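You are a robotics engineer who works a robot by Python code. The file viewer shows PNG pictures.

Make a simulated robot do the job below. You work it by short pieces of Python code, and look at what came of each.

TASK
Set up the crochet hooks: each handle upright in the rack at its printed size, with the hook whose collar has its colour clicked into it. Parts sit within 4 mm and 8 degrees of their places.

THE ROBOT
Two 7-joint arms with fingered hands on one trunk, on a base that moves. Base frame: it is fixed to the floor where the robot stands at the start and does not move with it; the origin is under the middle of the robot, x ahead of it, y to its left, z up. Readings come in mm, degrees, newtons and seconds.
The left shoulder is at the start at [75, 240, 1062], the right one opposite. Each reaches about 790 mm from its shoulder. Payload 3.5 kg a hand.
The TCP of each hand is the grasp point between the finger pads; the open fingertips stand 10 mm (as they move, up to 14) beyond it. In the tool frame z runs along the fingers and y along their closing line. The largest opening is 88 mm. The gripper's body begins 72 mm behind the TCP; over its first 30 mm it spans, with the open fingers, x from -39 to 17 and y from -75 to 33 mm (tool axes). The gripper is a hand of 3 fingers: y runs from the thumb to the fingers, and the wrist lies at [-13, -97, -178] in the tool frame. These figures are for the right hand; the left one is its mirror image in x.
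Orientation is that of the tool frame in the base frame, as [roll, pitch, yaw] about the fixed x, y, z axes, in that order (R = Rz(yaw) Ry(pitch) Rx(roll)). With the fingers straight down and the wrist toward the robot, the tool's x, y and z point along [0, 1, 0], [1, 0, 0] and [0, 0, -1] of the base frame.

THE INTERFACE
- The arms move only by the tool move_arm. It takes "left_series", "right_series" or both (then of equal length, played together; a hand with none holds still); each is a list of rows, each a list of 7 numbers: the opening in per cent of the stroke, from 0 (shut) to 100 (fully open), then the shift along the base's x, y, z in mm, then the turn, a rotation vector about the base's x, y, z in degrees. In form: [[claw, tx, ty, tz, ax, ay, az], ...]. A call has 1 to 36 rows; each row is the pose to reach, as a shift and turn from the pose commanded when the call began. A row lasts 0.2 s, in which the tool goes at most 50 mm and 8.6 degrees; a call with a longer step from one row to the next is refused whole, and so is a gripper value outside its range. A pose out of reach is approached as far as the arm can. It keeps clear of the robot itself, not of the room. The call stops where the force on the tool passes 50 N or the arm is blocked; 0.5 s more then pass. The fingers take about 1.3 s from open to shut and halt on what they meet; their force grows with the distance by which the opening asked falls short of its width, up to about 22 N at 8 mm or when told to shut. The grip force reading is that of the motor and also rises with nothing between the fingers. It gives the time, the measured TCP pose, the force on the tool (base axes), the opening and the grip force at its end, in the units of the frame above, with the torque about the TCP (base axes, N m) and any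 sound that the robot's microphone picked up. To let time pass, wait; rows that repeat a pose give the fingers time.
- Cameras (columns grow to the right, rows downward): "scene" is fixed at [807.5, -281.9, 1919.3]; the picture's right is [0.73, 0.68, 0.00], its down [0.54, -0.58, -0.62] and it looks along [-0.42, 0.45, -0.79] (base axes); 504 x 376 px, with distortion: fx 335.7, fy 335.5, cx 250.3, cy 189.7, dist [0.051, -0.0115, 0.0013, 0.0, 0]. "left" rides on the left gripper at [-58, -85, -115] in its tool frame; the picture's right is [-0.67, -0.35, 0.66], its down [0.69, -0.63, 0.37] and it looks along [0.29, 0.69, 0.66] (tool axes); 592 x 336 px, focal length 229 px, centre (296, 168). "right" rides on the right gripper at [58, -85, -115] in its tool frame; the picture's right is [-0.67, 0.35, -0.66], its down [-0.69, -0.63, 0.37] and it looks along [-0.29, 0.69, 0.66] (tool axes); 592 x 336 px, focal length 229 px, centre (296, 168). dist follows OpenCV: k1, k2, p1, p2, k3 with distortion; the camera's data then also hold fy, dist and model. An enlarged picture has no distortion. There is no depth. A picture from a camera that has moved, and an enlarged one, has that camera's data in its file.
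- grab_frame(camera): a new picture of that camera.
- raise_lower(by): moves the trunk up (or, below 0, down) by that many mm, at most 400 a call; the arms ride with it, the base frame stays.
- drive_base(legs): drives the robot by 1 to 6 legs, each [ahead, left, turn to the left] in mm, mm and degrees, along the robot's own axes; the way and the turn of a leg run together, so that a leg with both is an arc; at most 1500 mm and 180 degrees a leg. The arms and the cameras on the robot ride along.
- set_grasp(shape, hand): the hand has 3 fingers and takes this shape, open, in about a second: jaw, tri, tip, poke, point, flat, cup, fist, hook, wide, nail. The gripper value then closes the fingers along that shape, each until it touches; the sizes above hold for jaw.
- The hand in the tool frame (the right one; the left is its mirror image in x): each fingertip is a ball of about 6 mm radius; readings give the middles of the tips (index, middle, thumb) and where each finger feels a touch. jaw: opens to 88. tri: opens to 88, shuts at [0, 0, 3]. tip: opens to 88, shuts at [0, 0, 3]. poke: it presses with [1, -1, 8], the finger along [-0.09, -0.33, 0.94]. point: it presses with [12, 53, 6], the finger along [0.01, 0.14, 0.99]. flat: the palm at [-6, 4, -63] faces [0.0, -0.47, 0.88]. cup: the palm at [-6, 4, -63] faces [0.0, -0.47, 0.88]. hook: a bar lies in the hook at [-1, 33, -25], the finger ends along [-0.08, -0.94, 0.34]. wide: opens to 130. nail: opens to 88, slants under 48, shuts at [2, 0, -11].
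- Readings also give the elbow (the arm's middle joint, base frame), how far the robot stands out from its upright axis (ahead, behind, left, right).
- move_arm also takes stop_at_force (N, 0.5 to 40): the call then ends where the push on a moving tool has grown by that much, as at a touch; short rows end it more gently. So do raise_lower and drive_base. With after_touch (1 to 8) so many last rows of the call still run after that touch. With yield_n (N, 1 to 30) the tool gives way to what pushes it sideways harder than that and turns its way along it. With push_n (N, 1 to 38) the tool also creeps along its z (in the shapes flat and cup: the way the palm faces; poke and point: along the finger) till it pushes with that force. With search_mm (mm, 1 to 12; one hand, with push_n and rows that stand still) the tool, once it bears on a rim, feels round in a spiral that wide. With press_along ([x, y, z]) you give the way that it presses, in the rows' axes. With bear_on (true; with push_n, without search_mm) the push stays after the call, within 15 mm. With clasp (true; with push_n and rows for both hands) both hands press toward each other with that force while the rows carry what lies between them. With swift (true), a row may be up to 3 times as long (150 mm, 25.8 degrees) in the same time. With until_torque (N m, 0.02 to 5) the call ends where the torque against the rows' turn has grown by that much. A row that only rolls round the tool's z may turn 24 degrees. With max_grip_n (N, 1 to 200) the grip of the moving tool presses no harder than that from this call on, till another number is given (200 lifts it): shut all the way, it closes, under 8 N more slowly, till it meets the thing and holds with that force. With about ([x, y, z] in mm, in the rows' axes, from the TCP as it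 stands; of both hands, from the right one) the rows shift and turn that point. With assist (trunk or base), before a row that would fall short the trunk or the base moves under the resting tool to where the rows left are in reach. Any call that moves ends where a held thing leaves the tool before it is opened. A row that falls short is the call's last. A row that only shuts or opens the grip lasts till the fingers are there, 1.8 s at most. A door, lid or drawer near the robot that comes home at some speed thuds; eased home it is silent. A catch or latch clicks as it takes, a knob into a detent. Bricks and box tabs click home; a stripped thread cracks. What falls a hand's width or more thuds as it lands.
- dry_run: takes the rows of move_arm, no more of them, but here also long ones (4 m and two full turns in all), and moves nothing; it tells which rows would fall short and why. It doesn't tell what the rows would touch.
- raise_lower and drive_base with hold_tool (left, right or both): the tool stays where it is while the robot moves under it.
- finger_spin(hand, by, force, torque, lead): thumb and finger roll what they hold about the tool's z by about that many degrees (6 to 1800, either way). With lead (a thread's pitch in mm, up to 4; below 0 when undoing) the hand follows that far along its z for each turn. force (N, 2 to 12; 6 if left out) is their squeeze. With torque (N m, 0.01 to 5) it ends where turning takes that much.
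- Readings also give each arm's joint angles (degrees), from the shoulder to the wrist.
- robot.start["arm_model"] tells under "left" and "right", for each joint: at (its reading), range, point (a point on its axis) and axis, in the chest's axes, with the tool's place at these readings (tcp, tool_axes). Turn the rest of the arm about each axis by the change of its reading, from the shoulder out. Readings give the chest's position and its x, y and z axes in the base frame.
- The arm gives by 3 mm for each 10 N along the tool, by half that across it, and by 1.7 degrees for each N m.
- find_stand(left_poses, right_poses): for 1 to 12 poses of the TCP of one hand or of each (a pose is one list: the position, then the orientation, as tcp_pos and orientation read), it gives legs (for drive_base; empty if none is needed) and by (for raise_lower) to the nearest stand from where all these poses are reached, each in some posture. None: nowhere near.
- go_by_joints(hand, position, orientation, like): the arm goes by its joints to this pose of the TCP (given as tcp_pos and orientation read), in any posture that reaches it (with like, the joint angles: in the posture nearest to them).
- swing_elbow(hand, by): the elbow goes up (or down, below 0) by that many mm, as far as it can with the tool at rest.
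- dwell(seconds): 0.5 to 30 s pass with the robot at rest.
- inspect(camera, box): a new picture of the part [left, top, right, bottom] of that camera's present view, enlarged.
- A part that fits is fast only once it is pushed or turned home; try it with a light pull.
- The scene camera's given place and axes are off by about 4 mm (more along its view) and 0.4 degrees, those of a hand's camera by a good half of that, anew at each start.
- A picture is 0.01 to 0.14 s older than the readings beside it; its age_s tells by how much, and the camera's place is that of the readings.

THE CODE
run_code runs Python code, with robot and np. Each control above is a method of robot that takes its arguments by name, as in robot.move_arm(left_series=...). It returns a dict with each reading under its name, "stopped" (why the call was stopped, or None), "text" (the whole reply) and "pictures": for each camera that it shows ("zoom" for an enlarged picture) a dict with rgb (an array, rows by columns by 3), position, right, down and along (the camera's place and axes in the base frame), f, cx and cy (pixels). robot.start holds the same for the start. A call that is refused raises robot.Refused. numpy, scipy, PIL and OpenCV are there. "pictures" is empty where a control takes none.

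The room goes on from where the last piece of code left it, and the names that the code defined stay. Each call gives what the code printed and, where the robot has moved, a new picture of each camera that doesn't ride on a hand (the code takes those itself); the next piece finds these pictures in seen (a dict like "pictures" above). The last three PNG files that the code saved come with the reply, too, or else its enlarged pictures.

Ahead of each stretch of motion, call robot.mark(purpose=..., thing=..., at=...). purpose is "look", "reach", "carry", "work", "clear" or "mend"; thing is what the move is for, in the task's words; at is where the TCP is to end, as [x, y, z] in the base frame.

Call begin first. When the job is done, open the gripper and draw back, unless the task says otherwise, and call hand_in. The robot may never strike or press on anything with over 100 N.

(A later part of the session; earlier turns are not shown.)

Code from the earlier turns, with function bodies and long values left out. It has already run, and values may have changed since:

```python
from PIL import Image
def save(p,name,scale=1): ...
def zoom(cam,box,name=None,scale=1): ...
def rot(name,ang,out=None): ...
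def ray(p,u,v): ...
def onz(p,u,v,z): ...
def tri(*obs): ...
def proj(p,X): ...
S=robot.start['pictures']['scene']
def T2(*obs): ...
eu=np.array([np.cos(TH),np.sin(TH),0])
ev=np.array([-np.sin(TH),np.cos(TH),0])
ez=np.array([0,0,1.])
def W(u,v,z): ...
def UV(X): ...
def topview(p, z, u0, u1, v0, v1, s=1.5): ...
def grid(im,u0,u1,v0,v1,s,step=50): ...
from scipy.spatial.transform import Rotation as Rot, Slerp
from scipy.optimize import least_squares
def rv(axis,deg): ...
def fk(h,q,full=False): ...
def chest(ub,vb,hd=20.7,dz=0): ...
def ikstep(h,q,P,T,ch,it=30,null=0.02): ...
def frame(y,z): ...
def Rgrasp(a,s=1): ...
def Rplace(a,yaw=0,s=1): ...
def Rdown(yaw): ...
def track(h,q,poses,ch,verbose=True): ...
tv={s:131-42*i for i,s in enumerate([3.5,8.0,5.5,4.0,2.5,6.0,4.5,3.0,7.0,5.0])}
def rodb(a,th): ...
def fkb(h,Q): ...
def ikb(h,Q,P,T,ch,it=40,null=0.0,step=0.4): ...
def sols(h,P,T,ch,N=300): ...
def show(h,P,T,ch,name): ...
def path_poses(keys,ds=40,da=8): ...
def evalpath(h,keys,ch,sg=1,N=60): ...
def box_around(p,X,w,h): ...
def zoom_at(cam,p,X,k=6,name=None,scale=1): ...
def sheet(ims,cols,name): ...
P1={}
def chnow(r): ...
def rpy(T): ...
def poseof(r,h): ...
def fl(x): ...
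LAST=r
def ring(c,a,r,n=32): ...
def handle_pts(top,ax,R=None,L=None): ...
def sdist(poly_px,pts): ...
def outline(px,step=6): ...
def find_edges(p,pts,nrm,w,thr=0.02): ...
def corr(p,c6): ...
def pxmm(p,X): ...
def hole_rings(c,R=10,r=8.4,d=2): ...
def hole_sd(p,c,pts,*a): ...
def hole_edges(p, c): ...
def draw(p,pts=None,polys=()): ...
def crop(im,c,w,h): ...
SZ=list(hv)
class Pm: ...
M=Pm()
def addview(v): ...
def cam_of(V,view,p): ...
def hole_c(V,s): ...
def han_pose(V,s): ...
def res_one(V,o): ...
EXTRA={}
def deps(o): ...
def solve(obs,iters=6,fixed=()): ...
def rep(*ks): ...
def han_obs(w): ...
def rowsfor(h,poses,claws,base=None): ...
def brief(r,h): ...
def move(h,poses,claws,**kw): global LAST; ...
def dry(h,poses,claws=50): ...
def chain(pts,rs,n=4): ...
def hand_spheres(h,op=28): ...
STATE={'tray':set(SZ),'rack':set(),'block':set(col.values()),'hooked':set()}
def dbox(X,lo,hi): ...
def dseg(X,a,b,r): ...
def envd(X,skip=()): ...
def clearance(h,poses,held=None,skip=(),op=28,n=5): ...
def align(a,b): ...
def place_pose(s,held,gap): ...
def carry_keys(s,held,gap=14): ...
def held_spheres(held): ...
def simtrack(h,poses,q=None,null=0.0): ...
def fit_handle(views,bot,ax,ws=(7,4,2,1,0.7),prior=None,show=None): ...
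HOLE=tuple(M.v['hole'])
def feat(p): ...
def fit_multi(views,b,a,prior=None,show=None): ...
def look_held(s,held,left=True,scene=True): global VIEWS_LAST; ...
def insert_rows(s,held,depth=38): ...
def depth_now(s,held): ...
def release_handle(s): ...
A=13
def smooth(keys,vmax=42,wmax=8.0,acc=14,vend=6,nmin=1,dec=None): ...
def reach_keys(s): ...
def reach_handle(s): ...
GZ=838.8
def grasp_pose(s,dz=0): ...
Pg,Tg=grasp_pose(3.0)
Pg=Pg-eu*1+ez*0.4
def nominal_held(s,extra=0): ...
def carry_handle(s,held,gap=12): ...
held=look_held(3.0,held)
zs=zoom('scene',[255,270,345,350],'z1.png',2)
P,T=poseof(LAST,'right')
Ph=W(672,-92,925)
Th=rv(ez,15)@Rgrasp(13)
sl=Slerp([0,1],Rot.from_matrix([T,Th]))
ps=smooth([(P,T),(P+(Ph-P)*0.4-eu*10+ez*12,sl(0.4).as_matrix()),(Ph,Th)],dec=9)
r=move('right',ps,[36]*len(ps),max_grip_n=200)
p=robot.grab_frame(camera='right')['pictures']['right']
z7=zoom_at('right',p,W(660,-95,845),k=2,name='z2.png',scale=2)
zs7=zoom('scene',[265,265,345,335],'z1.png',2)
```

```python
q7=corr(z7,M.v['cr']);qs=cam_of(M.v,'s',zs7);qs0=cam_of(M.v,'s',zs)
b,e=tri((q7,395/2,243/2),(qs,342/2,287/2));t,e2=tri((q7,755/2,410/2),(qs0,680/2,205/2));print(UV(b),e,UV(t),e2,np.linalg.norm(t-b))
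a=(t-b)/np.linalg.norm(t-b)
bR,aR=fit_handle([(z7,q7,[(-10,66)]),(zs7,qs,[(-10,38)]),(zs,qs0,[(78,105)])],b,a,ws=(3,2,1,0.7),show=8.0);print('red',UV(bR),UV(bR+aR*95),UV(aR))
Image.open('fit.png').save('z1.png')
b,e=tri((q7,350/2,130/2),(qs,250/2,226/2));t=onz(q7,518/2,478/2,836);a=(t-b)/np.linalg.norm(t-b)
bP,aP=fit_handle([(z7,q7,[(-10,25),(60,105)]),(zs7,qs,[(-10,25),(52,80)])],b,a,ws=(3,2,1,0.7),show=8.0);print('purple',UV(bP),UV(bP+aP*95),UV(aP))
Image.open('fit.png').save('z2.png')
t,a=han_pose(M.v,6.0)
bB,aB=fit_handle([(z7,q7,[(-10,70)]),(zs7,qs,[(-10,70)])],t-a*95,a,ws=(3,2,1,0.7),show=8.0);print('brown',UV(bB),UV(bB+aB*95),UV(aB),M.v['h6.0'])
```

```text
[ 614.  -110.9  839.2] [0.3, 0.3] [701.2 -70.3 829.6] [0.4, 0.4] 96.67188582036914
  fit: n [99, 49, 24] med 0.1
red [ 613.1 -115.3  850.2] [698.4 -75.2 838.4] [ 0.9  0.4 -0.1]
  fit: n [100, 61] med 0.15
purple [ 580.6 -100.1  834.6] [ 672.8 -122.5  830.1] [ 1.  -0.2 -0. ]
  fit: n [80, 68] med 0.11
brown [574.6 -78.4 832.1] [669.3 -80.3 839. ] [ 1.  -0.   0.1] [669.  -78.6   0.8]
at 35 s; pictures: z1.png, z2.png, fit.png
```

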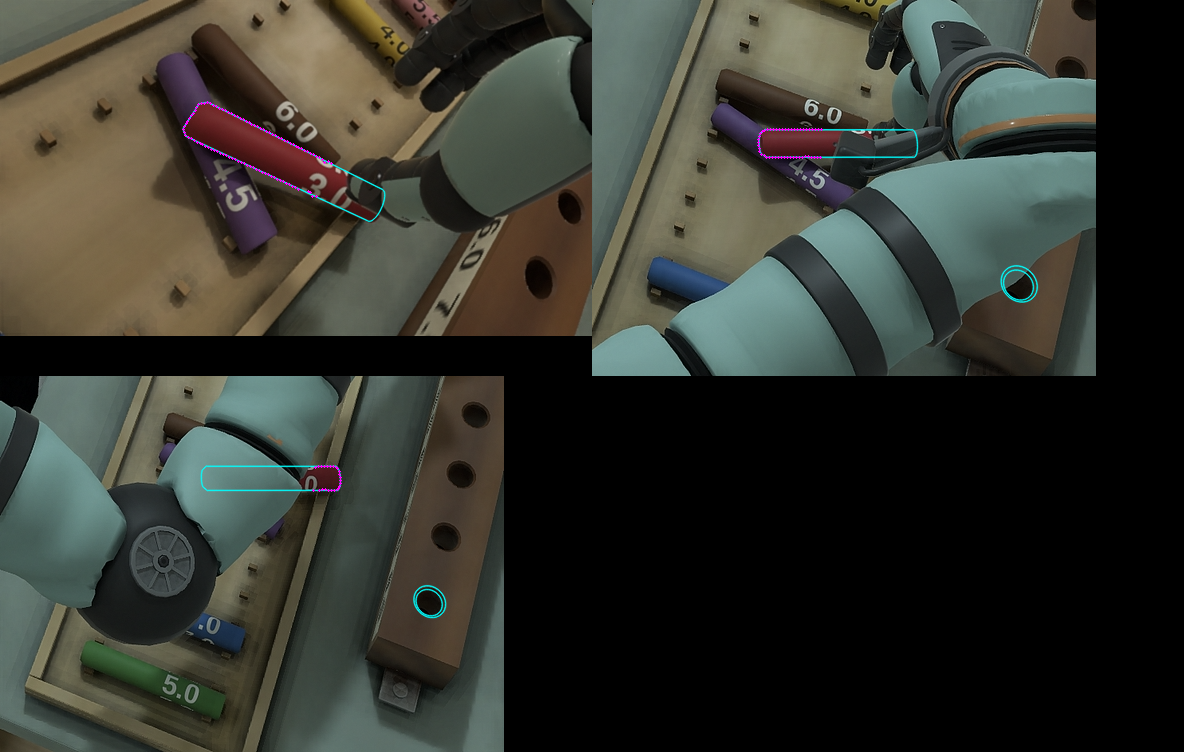

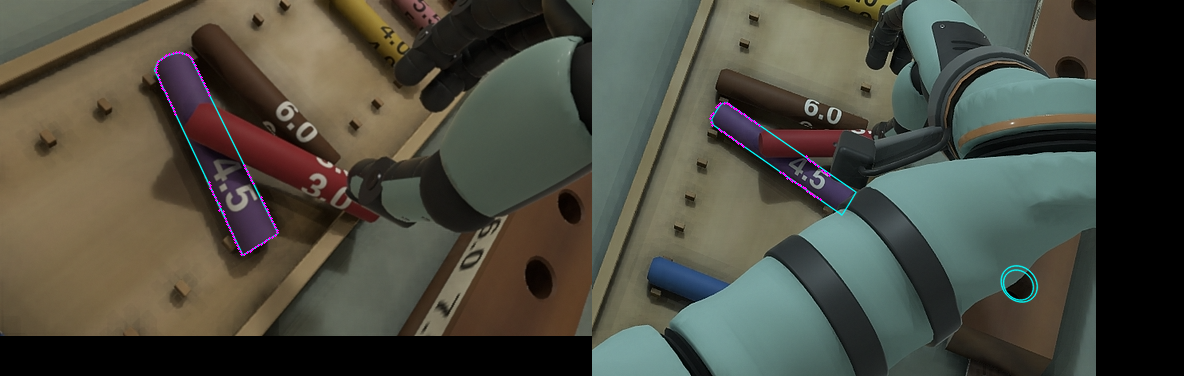

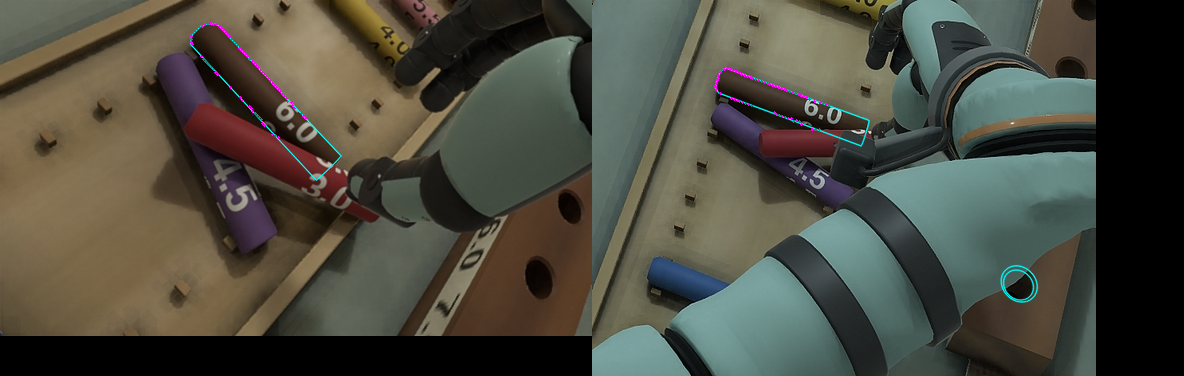

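```python
def gpose(top,ax,d,a,zt=3.0,roll=0):
    y=np.cross(ez,ax);y/=np.linalg.norm(y);dn=np.cross(y,ax)
    assert dn[2]<0
    T=rv(ax,roll)@frame(y,dn*np.cos(np.radians(a))-ax*np.sin(np.radians(a)))
    return top-ax*d-T@np.array([0,-0.2,zt]),T
top=W(698,-77,844);bot=W(613,-116,852);ax=(top-bot)/np.linalg.norm(top-bot)
Pg,Tg=gpose(top,ax,18,9);print(UV(Pg))
ps=smooth([poseof(LAST,'right'),(Pg+ez*28,Tg)],vmax=25)
print(clearance('right',[(Pg,Tg)],skip=('tray3.0',)),dry('right',ps+[(Pg,Tg)],32))
r=move('right',ps,32)
P8=robot.grab_frame(camera='right')['pictures']['right']
z8=zoom_at('right',P8,W(650,-95,845),k=1.8,name='z2.png',scale=2)
zs8=zoom('scene',[265,265,345,335],'z1.png',2)
```

```text
[682.3 -84.  848.4]
[('index', 'tray6.0', 2, 0), ('thumb', 'rimfar', 5, 0), ('middle', 'rimfar', 6, 0), ('middle', 'tray6.0', 10, 0), ('middle', 'table', 11, 0)] every row is in reach
right fingertips at the last pose, as now bent (base frame): [[648.0, 175.0, 845.0], [658.0, 185.0, 842.0], [683.0, 147.0, 844.0]]
 t 35.9 stop None uvz [682.3 -82.5 874. ] F [-0.1  0.5  0.1] w 28.6 g 0.1 q [ 89.  54. -70.  89. -82.  97.  90.] elb [ 575. -362. 1063.]
   > right joints allow a turn about the tool's z of: [60.0, -290.0]
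at 36 s; pictures: scene, z2.png, z1.png
```

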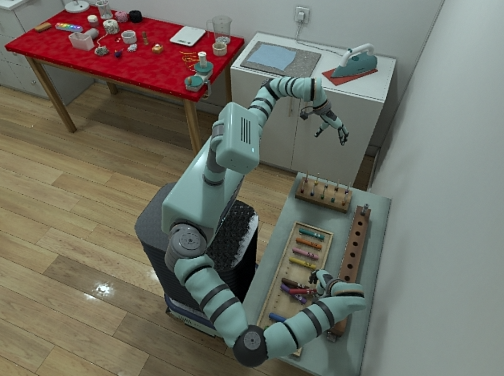

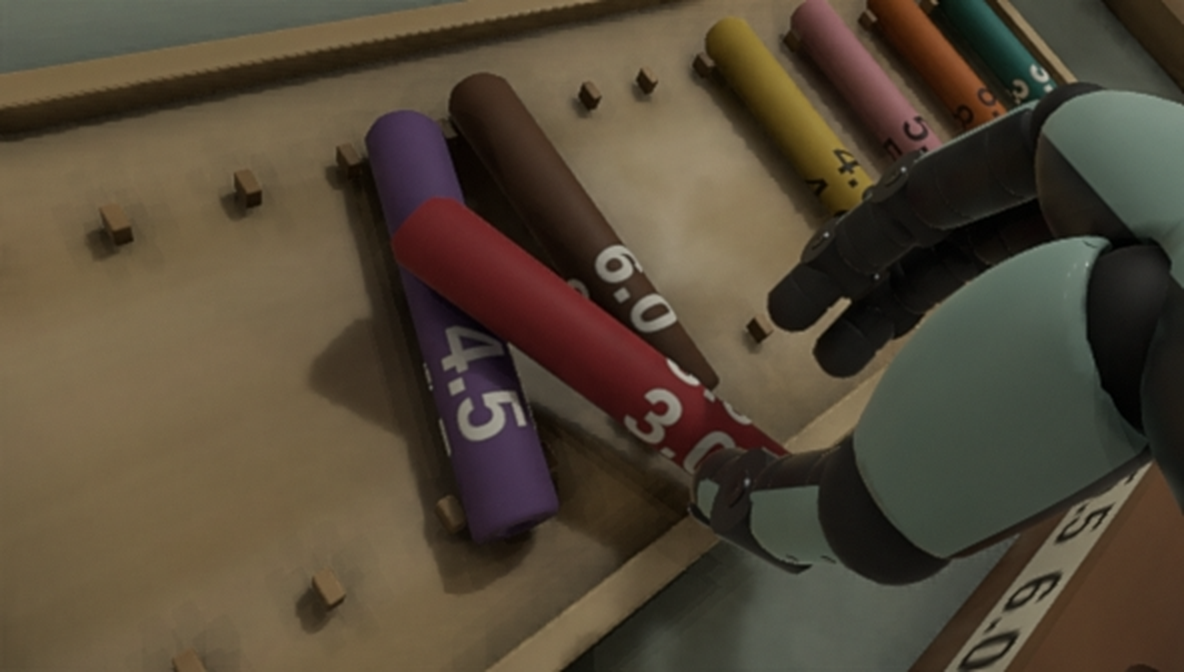

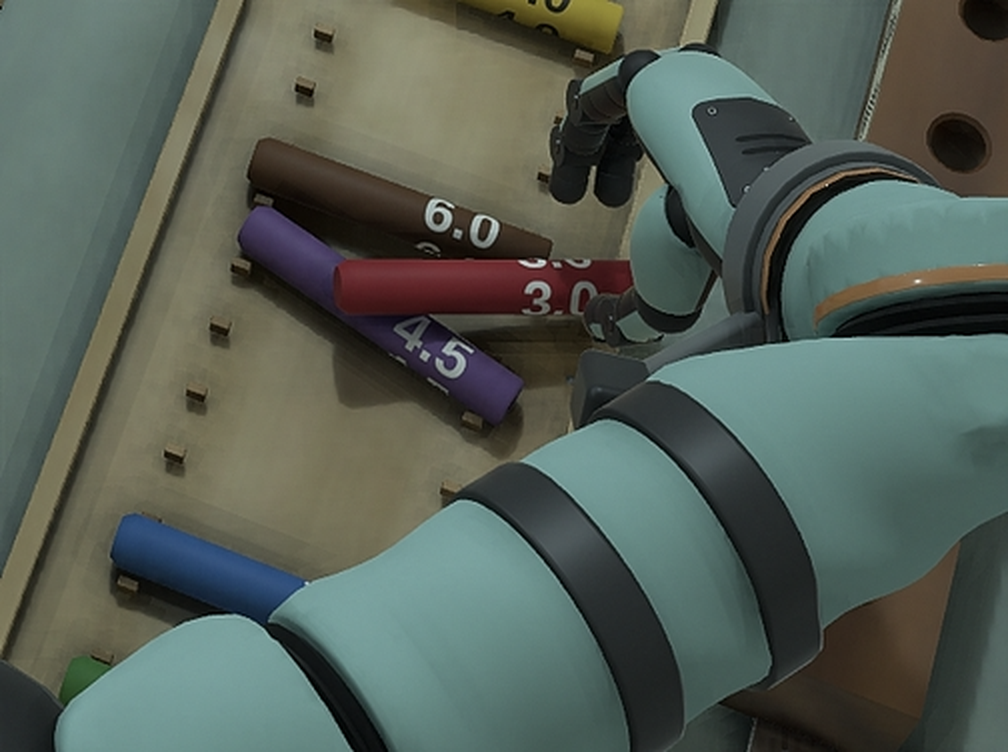

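```python
def free_pose(x):
    b=W(*x[:3]);a=rv(ez,x[3])@rv(ev,-x[4])@eu;return b,a
def res_free(V,q,o):
    b,a=free_pose(V[o[2]]);return sdist(proj(q,handle_pts(b+a*95,a,7.95,94.8)),o[4])/pxmm(q,b+a*45)/0.5
EXTRA['free']=(res_free,lambda o:[o[2]])
def free_obs(key,specs,w):
    out=[];b,a=free_pose(M.v[key])
    for view,p,rngs in specs:
        q=cam_of(M.v,view,p);kk=pxmm(q,b+a*45);pts,nr=outline(proj(q,handle_pts(b+a*95,a)),max(3,kk*2))
        e=find_edges(p,pts,nr,max(3,kk*w),0.012)
        if not len(e): continue
        tt=np.linspace(-10,105,116);ap=proj(q,b+tt[:,None]*a);t=tt[np.linalg.norm(e[:,None]-ap[None],axis=2).argmin(1)]
        m=np.zeros(len(e),bool)
        for lo,hi in rngs: m|=(t>=lo)&(t<=hi)
        if m.sum()>4: out.append(('free',view,key,p,e[m]))
    return out
addview('r7');addview('r8')
for v in ('vr7','vr8'): M.sg[v][:]=[.7]*3+[.15]*3
M.add('red',[613,-116,852,25,-4],[10,10,5,5,5]);M.add('pur',[580.6,-100.5,835.7,-13.6,0],[10,10,0.3,5,0.2]);M.add('bro',[574,-79.8,835.7,0.8,0],[3,3,0.3,2,0.2]);M.add('yel',[573.4,4.2,835.7,0.7,0],[.5,.5,0.3,.3,0.2])
fixed=[k for k in M.v if k not in('red','pur','bro','yel','vr7','vr8')]
for w in (3,2,1.2,0.8):
    FO=free_obs('red',[('r7',z7,[(-10,68)]),('r8',z8,[(-10,70)]),('s',zs8,[(-10,68)]),('s',zs,[(78,105)])],w)+free_obs('pur',[('r7',z7,[(-10,25),(60,105)]),('r8',z8,[(-10,25),(60,105)]),('s',zs8,[(-10,25),(55,105)])],w)+free_obs('bro',[('r7',z7,[(-10,55)]),('r8',z8,[(-10,50)]),('s',zs8,[(-10,60)])],w)+free_obs('yel',[('r7',z7,[(30,70)]),('r8',z8,[(-10,60)])],w)
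    tot=solve(FO,4,fixed)
print(tot.round(2));rep('red','pur','bro','yel','vr7','vr8')
b,a=free_pose(M.v['red']);print(UV(b+a*95))
ims=[]
for view,p in (('r7',z7),('r8',z8),('s',zs8)):
    q=cam_of(M.v,view,p);ims.append(draw(p,None,[proj(q,handle_pts(bb+aa*95,aa)) for bb,aa in [free_pose(M.v[k]) for k in ('red','pur','bro','yel')]]))
sheet(ims,2,'fit.png')
```

```text
[0.2 0.2 0.1 0.3 0.2 0.2 0.2 0.2 0.1 0.2 0.8 0.3]
red [ 612.88 -116.91  853.98   25.07   -7.06] +- [0.34 0.38 1.02 0.42 0.94]
pur [ 579.64 -100.48  835.63  -14.53    0.  ] +- [0.18 0.18 0.27 0.14 0.2 ]
bro [574.32 -80.2  835.65   0.87  -0.  ] +- [0.22 0.21 0.28 0.3  0.2 ]
yel [573.38   4.19 835.59   0.68  -0.04] +- [0.36 0.32 0.26 0.25 0.19]
vr7 [-0.37 -0.42 -0.53  0.06 -0.07  0.07] +- [0.47 0.46 0.43 0.11 0.1  0.11]
vr8 [-0.66 -0.24 -0.64  0.08 -0.08  0.1 ] +- [0.42 0.42 0.38 0.11 0.11 0.11]
[698.3 -77.  842.3]
at 36 s; pictures: fit.png
```

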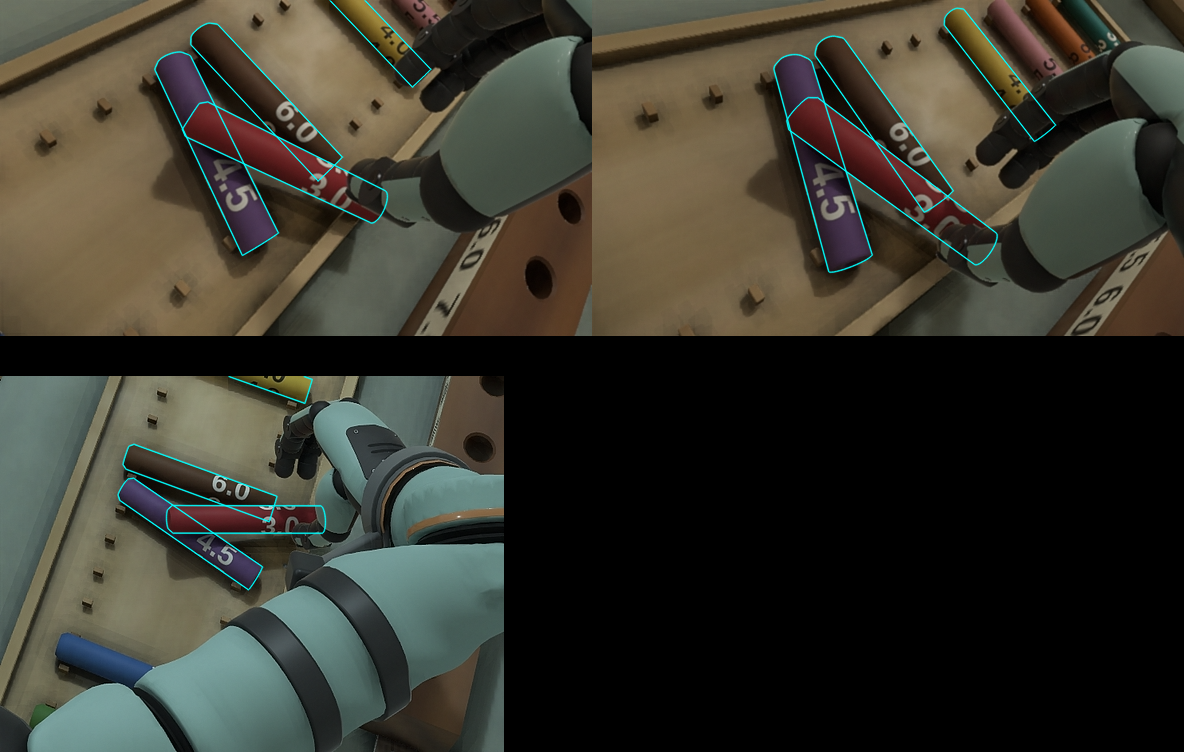

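```python
b,a=free_pose(M.v['red']);topR=b+a*95
Pg,Tg=gpose(topR,a,15.5,7,zt=3.3,roll=1.5);print(UV(Pg))
ps=smooth([poseof(LAST,'right'),(Pg+ez*12,Tg),(Pg,Tg)],vmax=6,vend=3)
r=move('right',ps,31,stop_at_force=3)
if not r['stopped']:
    P,T=poseof(LAST,'right');print('err',UV(P-Pg))
    r=move('right',[(P,T)]*3,0);print(r['right_fingertips'])
p=robot.grab_frame(camera='right')['pictures']['right']
z=zoom_at('right',p,W(660,-92,845),k=2.2,name='z2.png',scale=1.5)
```

```text
[685.  -83.  847.4]
 t 37.3 stop None uvz [684.7 -83.3 847.6] F [-0.2  0.3 -0.1] w 27.9 g 0.0 q [ 86.  52. -71.  86. -82.  96.  87.] elb [ 575. -357. 1046.]
   > right joints allow a turn about the tool's z of: [60.0, -290.0]
err [-0.4 -0.3  0.2]
 t 39.0 stop None uvz [684.5 -83.1 847.9] F [ 0.3 -0.3 -0.3] w 11.6 g 12.1 q [ 86.  52. -71.  86. -82.  96.  87.] elb [ 575. -357. 1046.]
   > left_mean force: [-0.04, -0.09, -0.02]
   > right_mean force: [-0.13, 0.17, 0.54]
   > right_touch: [[4.6, 6.2, 3.5], [-9.9, 6.1, 1.9], [-0.1, -8.5, 3.4]]
   > right joints allow a turn about the tool's z of: [60.0, -290.0]
[[4.7, 11.2, 2.8], [-10.3, 9.6, 2.2], [-0.5, -12.7, 2.3]]
at 39 s; pictures: scene, z2.png
```

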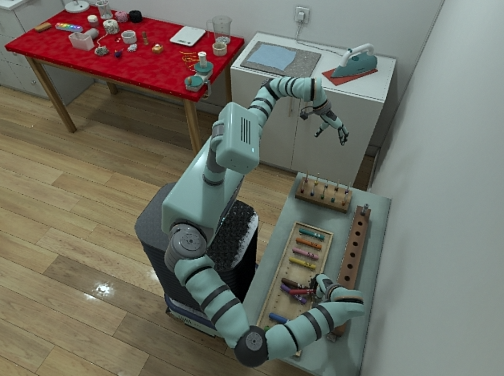

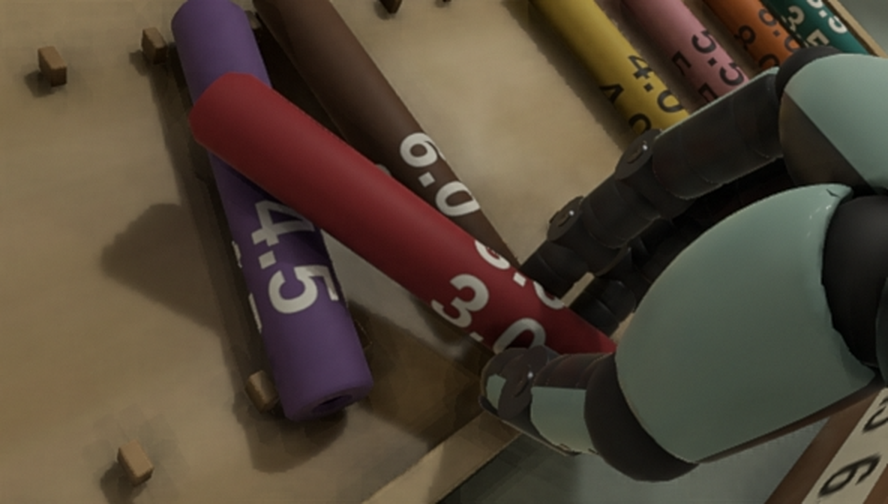

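```python
P,T=poseof(LAST,'right')
held=(T.T@(topR-P),T.T@a)
def look_inhand(held,d,w=(5,3,1.5,0.8),name='fit.png'):
    P,T=poseof(LAST,'right');p=robot.grab_frame(camera='right')['pictures']['right']
    a=T@held[1];b=P+T@held[0]-a*95
    zr=zoom_at('right',p,b+a*40,k=2.0);q=corr(zr,M.v['cr'])
    tips=np.array(LAST['right_fingertips']);g=P+T@np.array([0,(tips[2,1]+0.65*tips[0,1]+0.35*tips[1,1])/2,3.3])
    b,a=fit_handle([(zr,q,[(-10,95-d-14)])],b,a,ws=w,prior=(g,0.7),show=8.0)
    print('  in tool: top',T.T@(b+a*95-P),'axis',T.T@a*100,'tilt %.1f'%np.degrees(np.arctan2(-(T.T@a)[2],-(T.T@a)[0])))
    return (T.T@(b+a*95-P),T.T@a)
print(held[0],held[1]*100)
h1=look_inhand(held,15)
r=move('right',smooth([(P,T),(P+ez*40,T)],vmax=16,acc=6,vend=10),0);print(r['right_fingertips'])
held=look_inhand(h1,15)
```

```text
[-16.   -0.3   1.7] [-99.2   0.4 -12.6]
  fit: n [99] med 0.05
  in tool: top [-15.6  -0.6  -0.5] axis [-98.9   2.7 -14.4] tilt 8.3
 t 40.2 stop None uvz [685.3 -82.7 888.7] F [-0.  -0.4  0.3] w 11.4 g 15.3 q [ 90.  54. -70.  87. -81.  99.  88.] elb [ 575. -357. 1066.]
   > right_touch: [[4.3, 6.5, 2.9], [-8.4, 7.1, 2.8], [0.0, -9.5, 1.4]]
   > right joints allow a turn about the tool's z of: [60.0, -290.0]
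[[4.0, 9.3, 3.3], [-9.5, 9.6, 3.1], [-0.2, -12.0, 2.3]]
  fit: n [96] med 0.05
  in tool: top [-15.1  -1.3   1.4] axis [-97.9   0.5 -20.3] tilt 11.7
at 40 s; pictures: scene, fit.png
```

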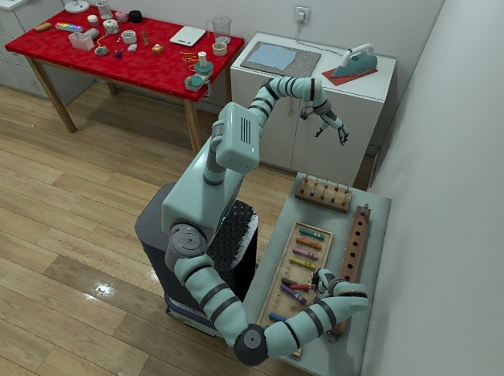

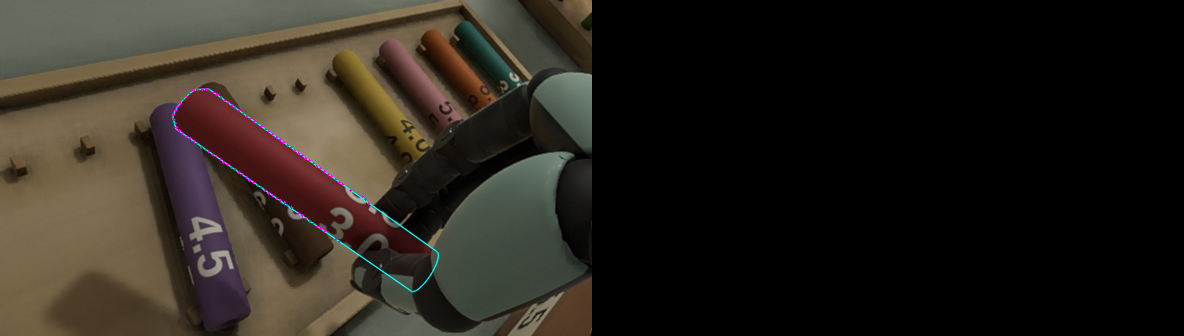

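```python
def carry_keys(s,held,gap=12,lift=45):
    P,T=poseof(LAST,'right');Pp,Tp=place_pose(s,held,gap)
    sl=Slerp([0,1],Rot.from_matrix([T,Tp]));keys=[(P,T)]
    if P[2]<870: keys.append((P+ez*lift,T))
    P2_=P+(Pp-P)*0.3;P2_[2]=Pp[2]-12
    P3_=P+(Pp-P)*0.8-eu*14-ev*4;P3_[2]=Pp[2]+9
    return keys+[(P2_,sl(0.35).as_matrix()),(P3_,sl(0.88).as_matrix()),(Pp,Tp)]
def carry_handle(s,held,gap=10):
    assert LAST['right_grasp_force']>8 and 9<LAST['right_grip_width']<17
    ps=smooth(carry_keys(s,held,gap),dec=8,acc=9)
    STATE['tray'].discard(s)
    cl=clearance('right',ps[3:],held_spheres(held),n=3);Pp=place_pose(s,held,-37);cl2=clearance('right',[Pp],n=3,op=30)
    d=dry('right',ps+[Pp],0);print(len(ps),cl,cl2,d.split('\n')[0])
    assert cl[0][2]>=6 and cl2[0][2]>=3 and d.startswith('every row is in reach'),d
    robot.mark(purpose='carry',thing=f'handle {s}',at=fl(Pp[0]))
    r=move('right',ps,0);print('  tips',r['right_fingertips']);return r
def view_fix(cam,p,ss,c6):
    """per-view offset from the empty holes that this camera sees"""
    obs=[]
    for s in ss:
        c=hole_c(M.v,s);uv=proj(corr(p,c6),c)[0]
        if (c-p['position'])@p['along']<30 or not(15<uv[0]<p['rgb'].shape[1]-15 and 15<uv[1]<p['rgb'].shape[0]-15): continue
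        obs.append((s,zoom_at(cam,p,c,k=4)))
    x=np.zeros(6)
    for w in (2.2,1.0):
        E=[]
        for s,z in obs:
            c=hole_c(M.v,s);q=corr(z,c6+x);kk=pxmm(q,c);o,i=[proj(q,a) for a in hole_rings(c,*HOLE)]
            pi,ni=outline(i,kk*1.0);m=sdist(o,pi)<0;po,no=outline(o,kk*1.0);m2=sdist(i,po)<0
            E.append((c,z,find_edges(z,np.r_[pi[m],po[m2]],np.r_[ni[m],no[m2]],max(3,kk*w),0.006),kk))
        f=lambda x:np.concatenate([hole_sd(corr(z,c6+x),c,e,*HOLE)/kk/2 for c,z,e,kk in E if len(e)]+[x/np.array([.8]*3+[.15]*3)*0.25])
        x=least_squares(f,x,loss='cauchy',f_scale=0.2).x
    print('  view fix',x.round(2),[len(e[2]) for e in E]);return x
def look_held(s,held,d,left=True,scene=True):
    P,T=poseof(LAST,'right')
    p=robot.grab_frame(camera='right')['pictures']['right']
    i=SZ.index(s);x=view_fix('right',p,SZ[i:i+2],M.v['cr'])
    a=T@held[1];b=P+T@held[0]-a*95
    zr=zoom_at('right',p,b+a*32,k=2.1);views=[(zr,corr(zr,M.v['cr']+x),[(-10,95-d-14)])]
    if left:
        zl=zoom_at('left',P1['left'],b+a*42,k=4);views.append((zl,cam_of(M.v,'l1',zl),[(-10,22),(95-d+10,105)]))
    if scene:
        zs=zoom_at('scene',S,b+a*42,k=9);views.append((zs,cam_of(M.v,'s',zs),[(-10,25),(95-d+8,105)]))
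    tips=np.array(LAST['right_fingertips']);g=P+T@np.array([0,(tips[2,1]+0.65*tips[0,1]+0.35*tips[1,1])/2,3.3])
    b1,a1=fit_handle(views[:1],b,a,ws=(9,6,3,1.5,0.8),prior=(g,0.7));print('  right only',UV(b1-hole_c(M.v,s)),'lean',UV(a1)[:2]*57.3)
    b,a=fit_multi(views,b1,a1,prior=(g,1.5),show=s)
    print('  bottom-hole',UV(b-hole_c(M.v,s)),'lean',UV(a)[:2]*57.3,'in tool',T.T@(b+a*(95-d)-P),T.T@a*100)
    return (T.T@(b+a*95-P),T.T@a)
YAW=32
r=carry_handle(3.0,held)
held=look_held(3.0,held,15)
```

```text
16 [('held', 'rack', 12, 12), ('index', 'rack2.5', 28, 12), ('held', 'rack2.5', 29, 12)] [('middle', 'rack2.5', 14, 0), ('cam', 'rack', 16, 0), ('index', 'rack2.5', 17, 0)] every row is in reach
 t 43.8 stop None uvz [767.5 220.  959.4] F [-0.1  0.3  0.3] w 10.1 g 15.8 q [  81.   23.  -60.   93. -145.   26.  118.] elb [ 597. -231.  971.]
   > right_touch: [[6.2, 7.2, 2.7], [-9.0, 6.0, 2.4], [1.0, -8.8, 2.0]]
   > right joints allow a turn about the tool's z of: [60.0, -90.0]
  tips [[6.0, 10.5, 2.8], [-9.5, 9.6, 3.1], [1.6, -12.0, 2.7]]
  view fix [-0.1  0.4  0.7  0.  -0.3  0. ] [38, 44]
  fit: n [101] med 0.03
  right only [3.2 2.2 9.5] lean [-3.9 -2.3]
  fit: n [94, 56, 54] med 0.2
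  bottom-hole [ 1.9 -1.5  9.8] lean [-3.2  0. ] in tool [-1.4 -1.6  2.8] [-96.7   3.  -25.2]
at 44 s; pictures: scene, fit.png
```

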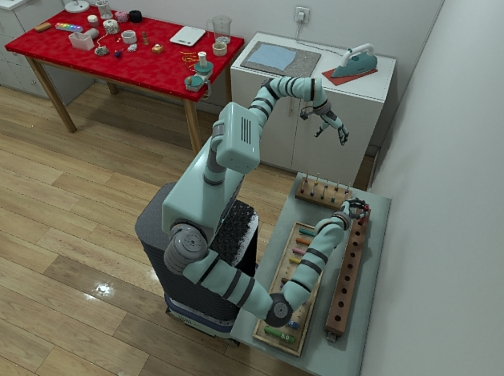

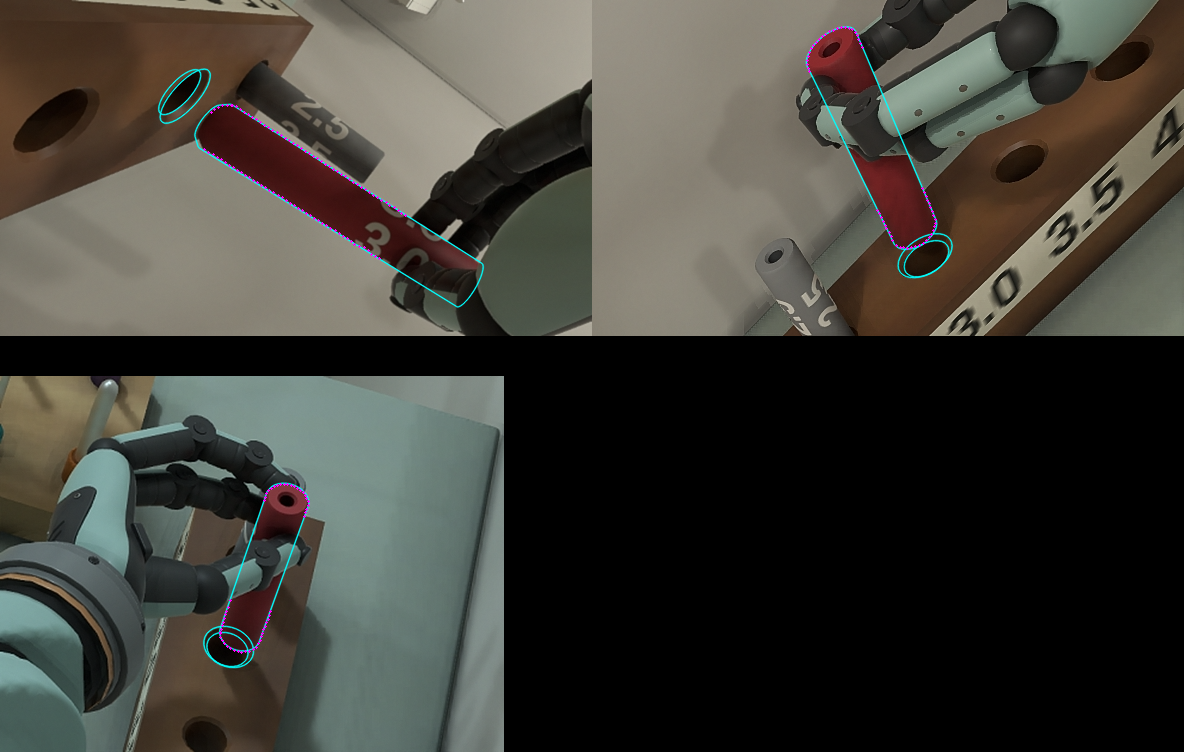

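```python
HR=7.86
def insert_handle(s,held):
    ps=insert_rows(s,held,37.5)
    d=dry('right',ps,0);assert d.startswith('every row is in reach'),d
    r=move('right',ps,0,stop_at_force=6);dp=depth_now(s,held);print('  depth',dp);return dp
dp=insert_handle(3.0,held)
```

```text
t 46.4 stop None uvz [771.3 221.5 914. ] F [-0.1  0.3  0.8] w 10.8 g 15.7 q [  77.   21.  -61.   90. -143.   22.  117.] elb [ 587. -224.  944.]
   > right_touch: [[5.3, 6.7, 3.2], [-8.9, 6.3, 1.8], [1.4, -8.7, 2.3]]
   > right joints allow a turn about the tool's z of: [60.0, -90.0]
  depth [  1.3   0.1 -35.9]
at 46 s; pictures: scene
```

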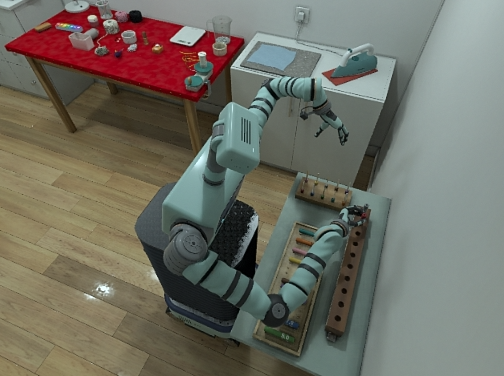

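```python
release_handle(3.0)
A=12;GZ=840.0
M.v['h4.5'][:]=[671.6,-124.3,-14.5]
def grasp_pose(s,dz=0,d=28):
    t,ax=han_pose(M.v,s);T=rv(ez,M.v[f'h{s}'][2] if s==4.5 else 0.55)@rv(eu,1.5)@Rgrasp(A)
    c=t-ax*d+ax*0.8-ev*0.2;c[2]=GZ+dz
    return c,T
def close_on(s):
    r=LAST;P,T=poseof(r,'right');Pg,Tg=grasp_pose(s)
    fz=r['right_force'][2];touch='right_touch' in r and r['right_touch'] is not None
    P2=P.copy();P2[:2]=Pg[:2]
    if touch or fz>2: P2[2]+=1.0+max(fz,0)*0.3;print('  raise',P2[2]-P[2])
    elif P[2]>Pg[2]+0.9: P2[2]=Pg[2]+0.3
    if np.linalg.norm(P2-P)<1.0: P2=P
    r=move('right',[(P2,T)]*3,[32,0,0] if P2 is not P else 0);print('  tips',r['right_fingertips'])
    return r
r=reach_handle(3.5)
r=close_on(3.5)
held=look_inhand(nominal_held(3.5),28)
```

```text
t 48.4 stop None uvz [746.1 206.1 928.5] F [ 0.3 -0.   0.6] w 29.3 g 0.1 q [  74.   24.  -58.   99. -150.   29.  120.] elb [ 585. -245.  939.]
   > right joints allow a turn about the tool's z of: [60.0, -100.0]
17 [('middle', 'rack3.0', 24, 0), ('thumb', 'rack3.0', 25, 0), ('index', 'rack3.0', 26, 0)] every row is in reach
 t 52.0 stop None uvz [639.7 130.  840.5] F [-0.8 -0.8  1.9] w 29.1 g 0.0 q [  77.   23.  -54.   92. -118.   82.  144.] elb [ 590. -237.  955.]
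   > right_touch: [-, [-9.7, 29.1, 2.7], -]
   > right joints allow a turn about the tool's z of: [20.0, -100.0]
  err [ 0.1 -1.   0.5]
  raise 1.57000000000005
 t 53.8 stop None uvz [640.3 131.7 841.5] F [0.  1.2 2.1] w 8.0 g 21.4 q [  77.   23.  -54.   92. -118.   82.  144.] elb [ 590. -235.  954.]
   > left_mean force: [0.2, -0.29, 0.06]
   > right_mean force: [-0.13, 1.18, 1.58]
   > right_touch: [[12.1, 4.0, 4.3], [-10.0, 7.0, 4.0], [0.6, -9.7, 3.3]]
   > right joints allow a turn about the tool's z of: [20.0, -100.0]
  tips [[11.4, 5.7, 1.9], [-9.5, 8.6, 2.9], [1.6, -12.9, 2.0]]
  fit: n [85] med 0.03
  in tool: top [-25.6  -3.3   0.6] axis [-97.4  -0.5 -22.5] tilt 13.0
at 54 s; pictures: scene, fit.png
```

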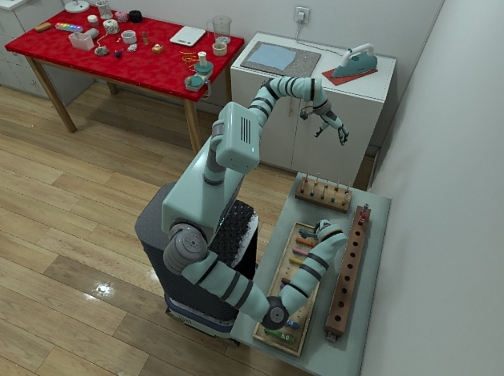

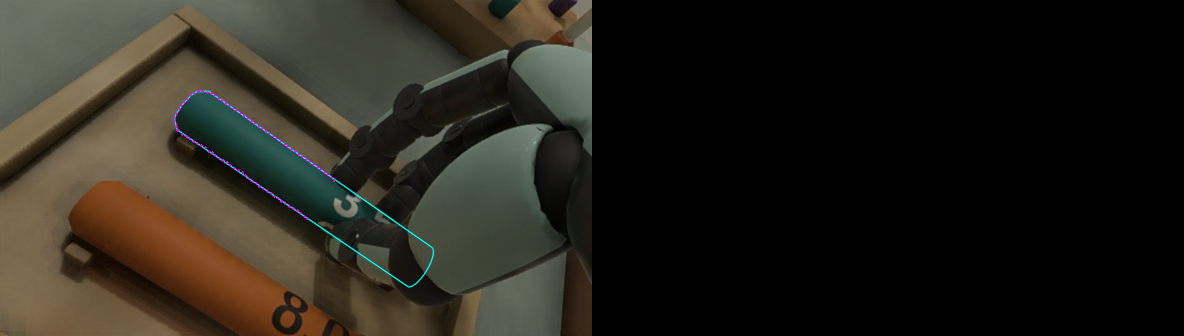

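```python
P,T=poseof(LAST,'right')
robot.mark(purpose='mend',thing='handle 3.5',at=fl(P-ez*2.5))
P2=P-ez*2.4-ev*2.0
r=move('right',[(P,T),(P2,T),(P2,T)],27);print(r['right_fingertips'])
```

```text
t 55.5 stop None uvz [639.7 129.4 839. ] F [-0.1 -0.8  3.3] w 25.1 g 0.1 q [  77.   24.  -54.   93. -118.   82.  144.] elb [ 590. -241.  956.]
   > right_touch: [-, [-13.0, 21.1, 5.8], -]
   > right joints allow a turn about the tool's z of: [20.0, -100.0]
[[5.5, 18.0, 2.7], [-8.1, 18.1, 2.8], [0.2, -19.0, 1.6]]
at 56 s; pictures: scene
```

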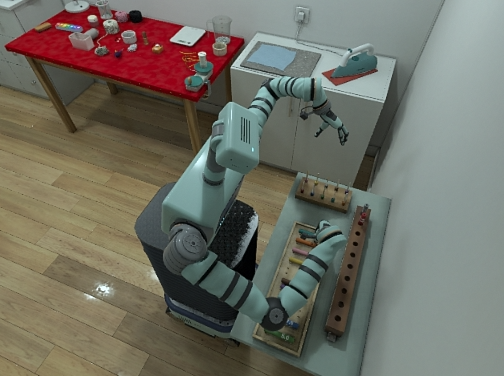

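```python
P,T=poseof(LAST,'right')
r=move('right',[(P+ez*0.7,T)]*3,0);print(r['right_fingertips'])
held=look_inhand(nominal_held(3.5),28)
```

```text
t 57.0 stop None uvz [639.9 128.6 839.3] F [ 0.5 -0.4  1.3] w 10.7 g 21.6 q [  77.   24.  -54.   92. -118.   82.  144.] elb [ 591. -237.  954.]
   > left_mean force: [0.18, 0.04, -0.44]
   > right_mean force: [-0.36, 1.05, 2.15]
   > right_touch: [[8.3, 7.2, 4.2], [-10.0, 7.9, 3.7], [1.3, -8.1, 1.6]]
   > right joints allow a turn about the tool's z of: [20.0, -100.0]
[[8.4, 9.8, 2.8], [-8.7, 10.6, 2.9], [1.4, -11.5, 1.7]]
  fit: n [85] med 0.02
  in tool: top [-23.7   0.9  -1.8] axis [-97.8   0.5 -21.1] tilt 12.2
at 57 s; pictures: scene, fit.png
```

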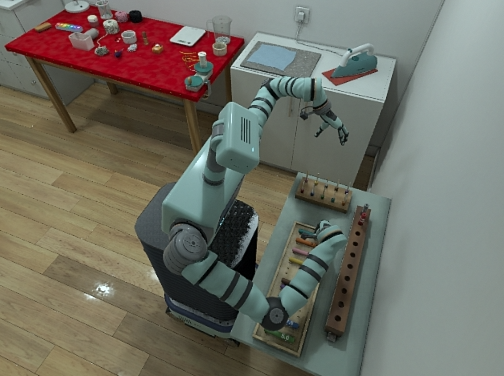

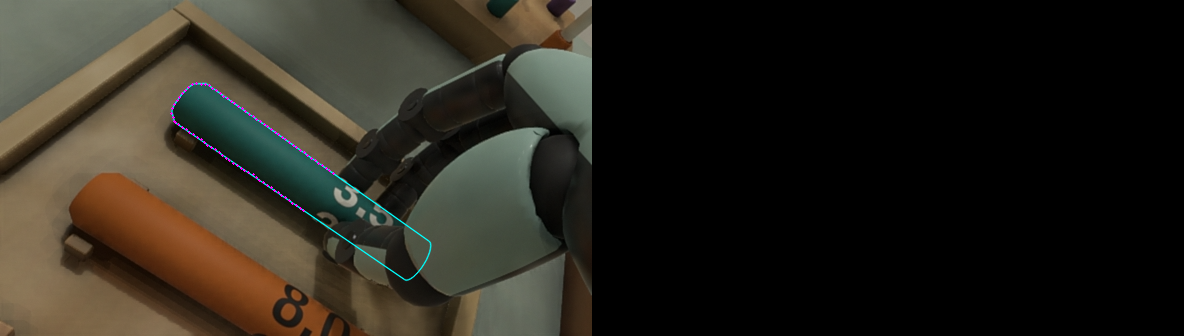

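```python
def droop(held,d,extra):
    top,ax=held;g=top-ax*d;ax=rv([0,1,0],-extra)@ax;return (g+ax*d,ax)
def elbow_min(s,held):
    ps=smooth(carry_keys(s,held,10),dec=8,acc=9)+[place_pose(s,held,-37)]
    o=simtrack('right',ps);print('  sim end',o[-1][0],o[-1][1],'min elbow z',min(x[1][2] for x in o));return min(x[1][2] for x in o)
held=droop(held,25,4)
if elbow_min(3.5,held)>=925:
    r=carry_handle(3.5,held)
    held=look_held(3.5,held,25)
```

```text
sim end [  73.   28.  -59.   95. -133.   25.  105.] [ 578. -264.  938.] min elbow z 938.0
16 [('held', 'rack', 12, 12), ('index', 'rack3.0', 23, 12), ('middle', 'rack3.0', 29, 12)] [('middle', 'rack3.0', 14, 0), ('cam', 'rack', 16, 0), ('index', 'rack3.0', 17, 0)] every row is in reach
 t 61.0 stop stopped in row 16 (right hand): the held thing left the tool; the commanded pose is now the measured one uvz [771.3 176.1 953. ] F [ 0.8 -0.4  1. ] w 0.0 g 11.8 q [  77.   29.  -56.   99. -135.   31.  108.] elb [ 589. -266.  959.]
   > right joints allow a turn about the tool's z of: [70.0, -120.0]
   > stopped in row 16 (right hand): the held thing left the tool; the commanded pose is now the measured one
  tips [[5.5, 0.6, 2.1], [-9.5, 7.4, 4.0], [-3.9, -0.1, 0.8]]
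  view fix [ 0.4  0.5  0.1 -0.   0.   0. ] [38, 44]
  fit: n [24] med 0.05
  right only [-25.2 -59.4  36.1] lean [17.5 44.2]
  fit: n [23, 12, 26] med 0.14
  bottom-hole [-25.9 -60.9  36.9] lean [18.2 45.2] in tool [ 9.7 -4.3 -1.7] [-69.5  50.2  51.4]
at 61 s; pictures: scene, fit.png
```

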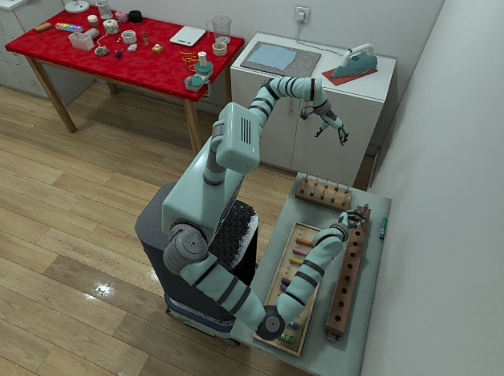

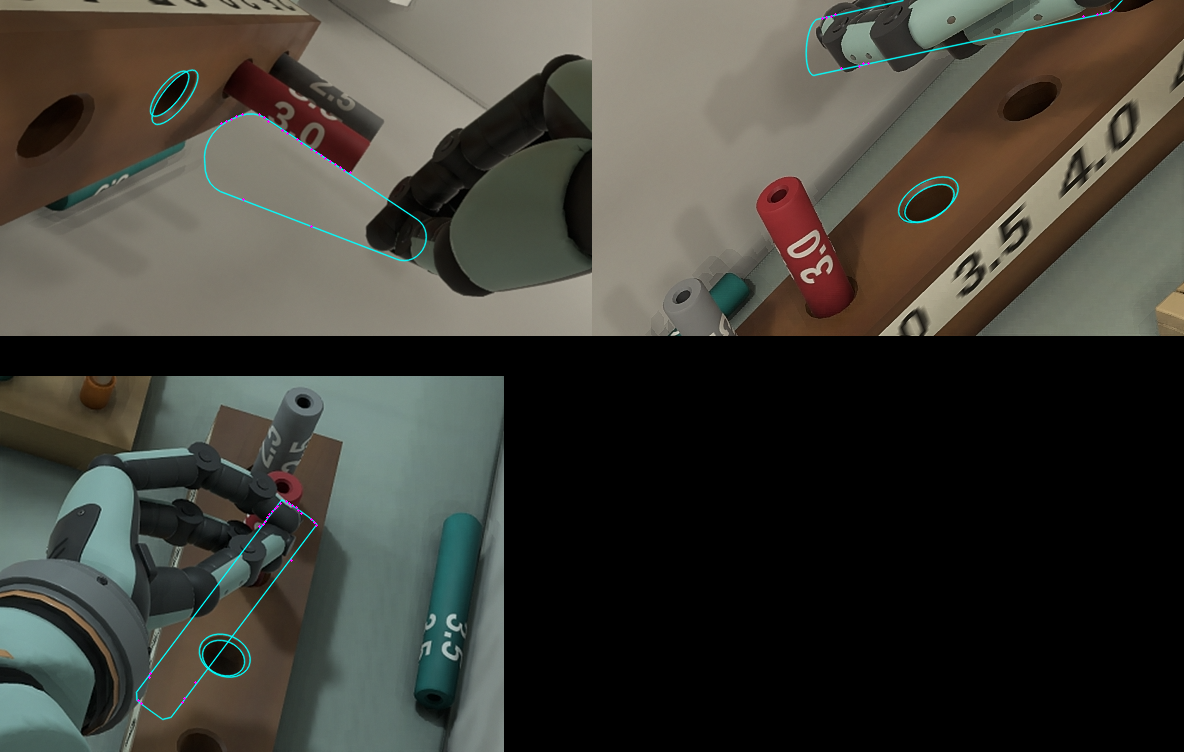

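```python
print(LAST['text'].split('chest axes')[1])
zsT=zoom_at('scene',S,W(840,220,825),k=6,name='z1.png',scale=2)
zlT=zoom_at('left',P1['left'],W(850,290,830),k=4,name='z2.png',scale=2)
p=robot.grab_frame(camera='right')['pictures']['right'];P9=p
zrT=zoom_at('right',p,W(860,230,825),k=3,name='z3.png',scale=2)
```

```text
: [[0.9092, 0.337, -0.2445], [-0.3479, 0.9375, -0.0015], [0.2288, 0.0864, 0.9696]]
stopped in row 16 (right hand): the held thing left the tool; the commanded pose is now the measured one
at 61 s; pictures: z1.png, z2.png, z3.png
```

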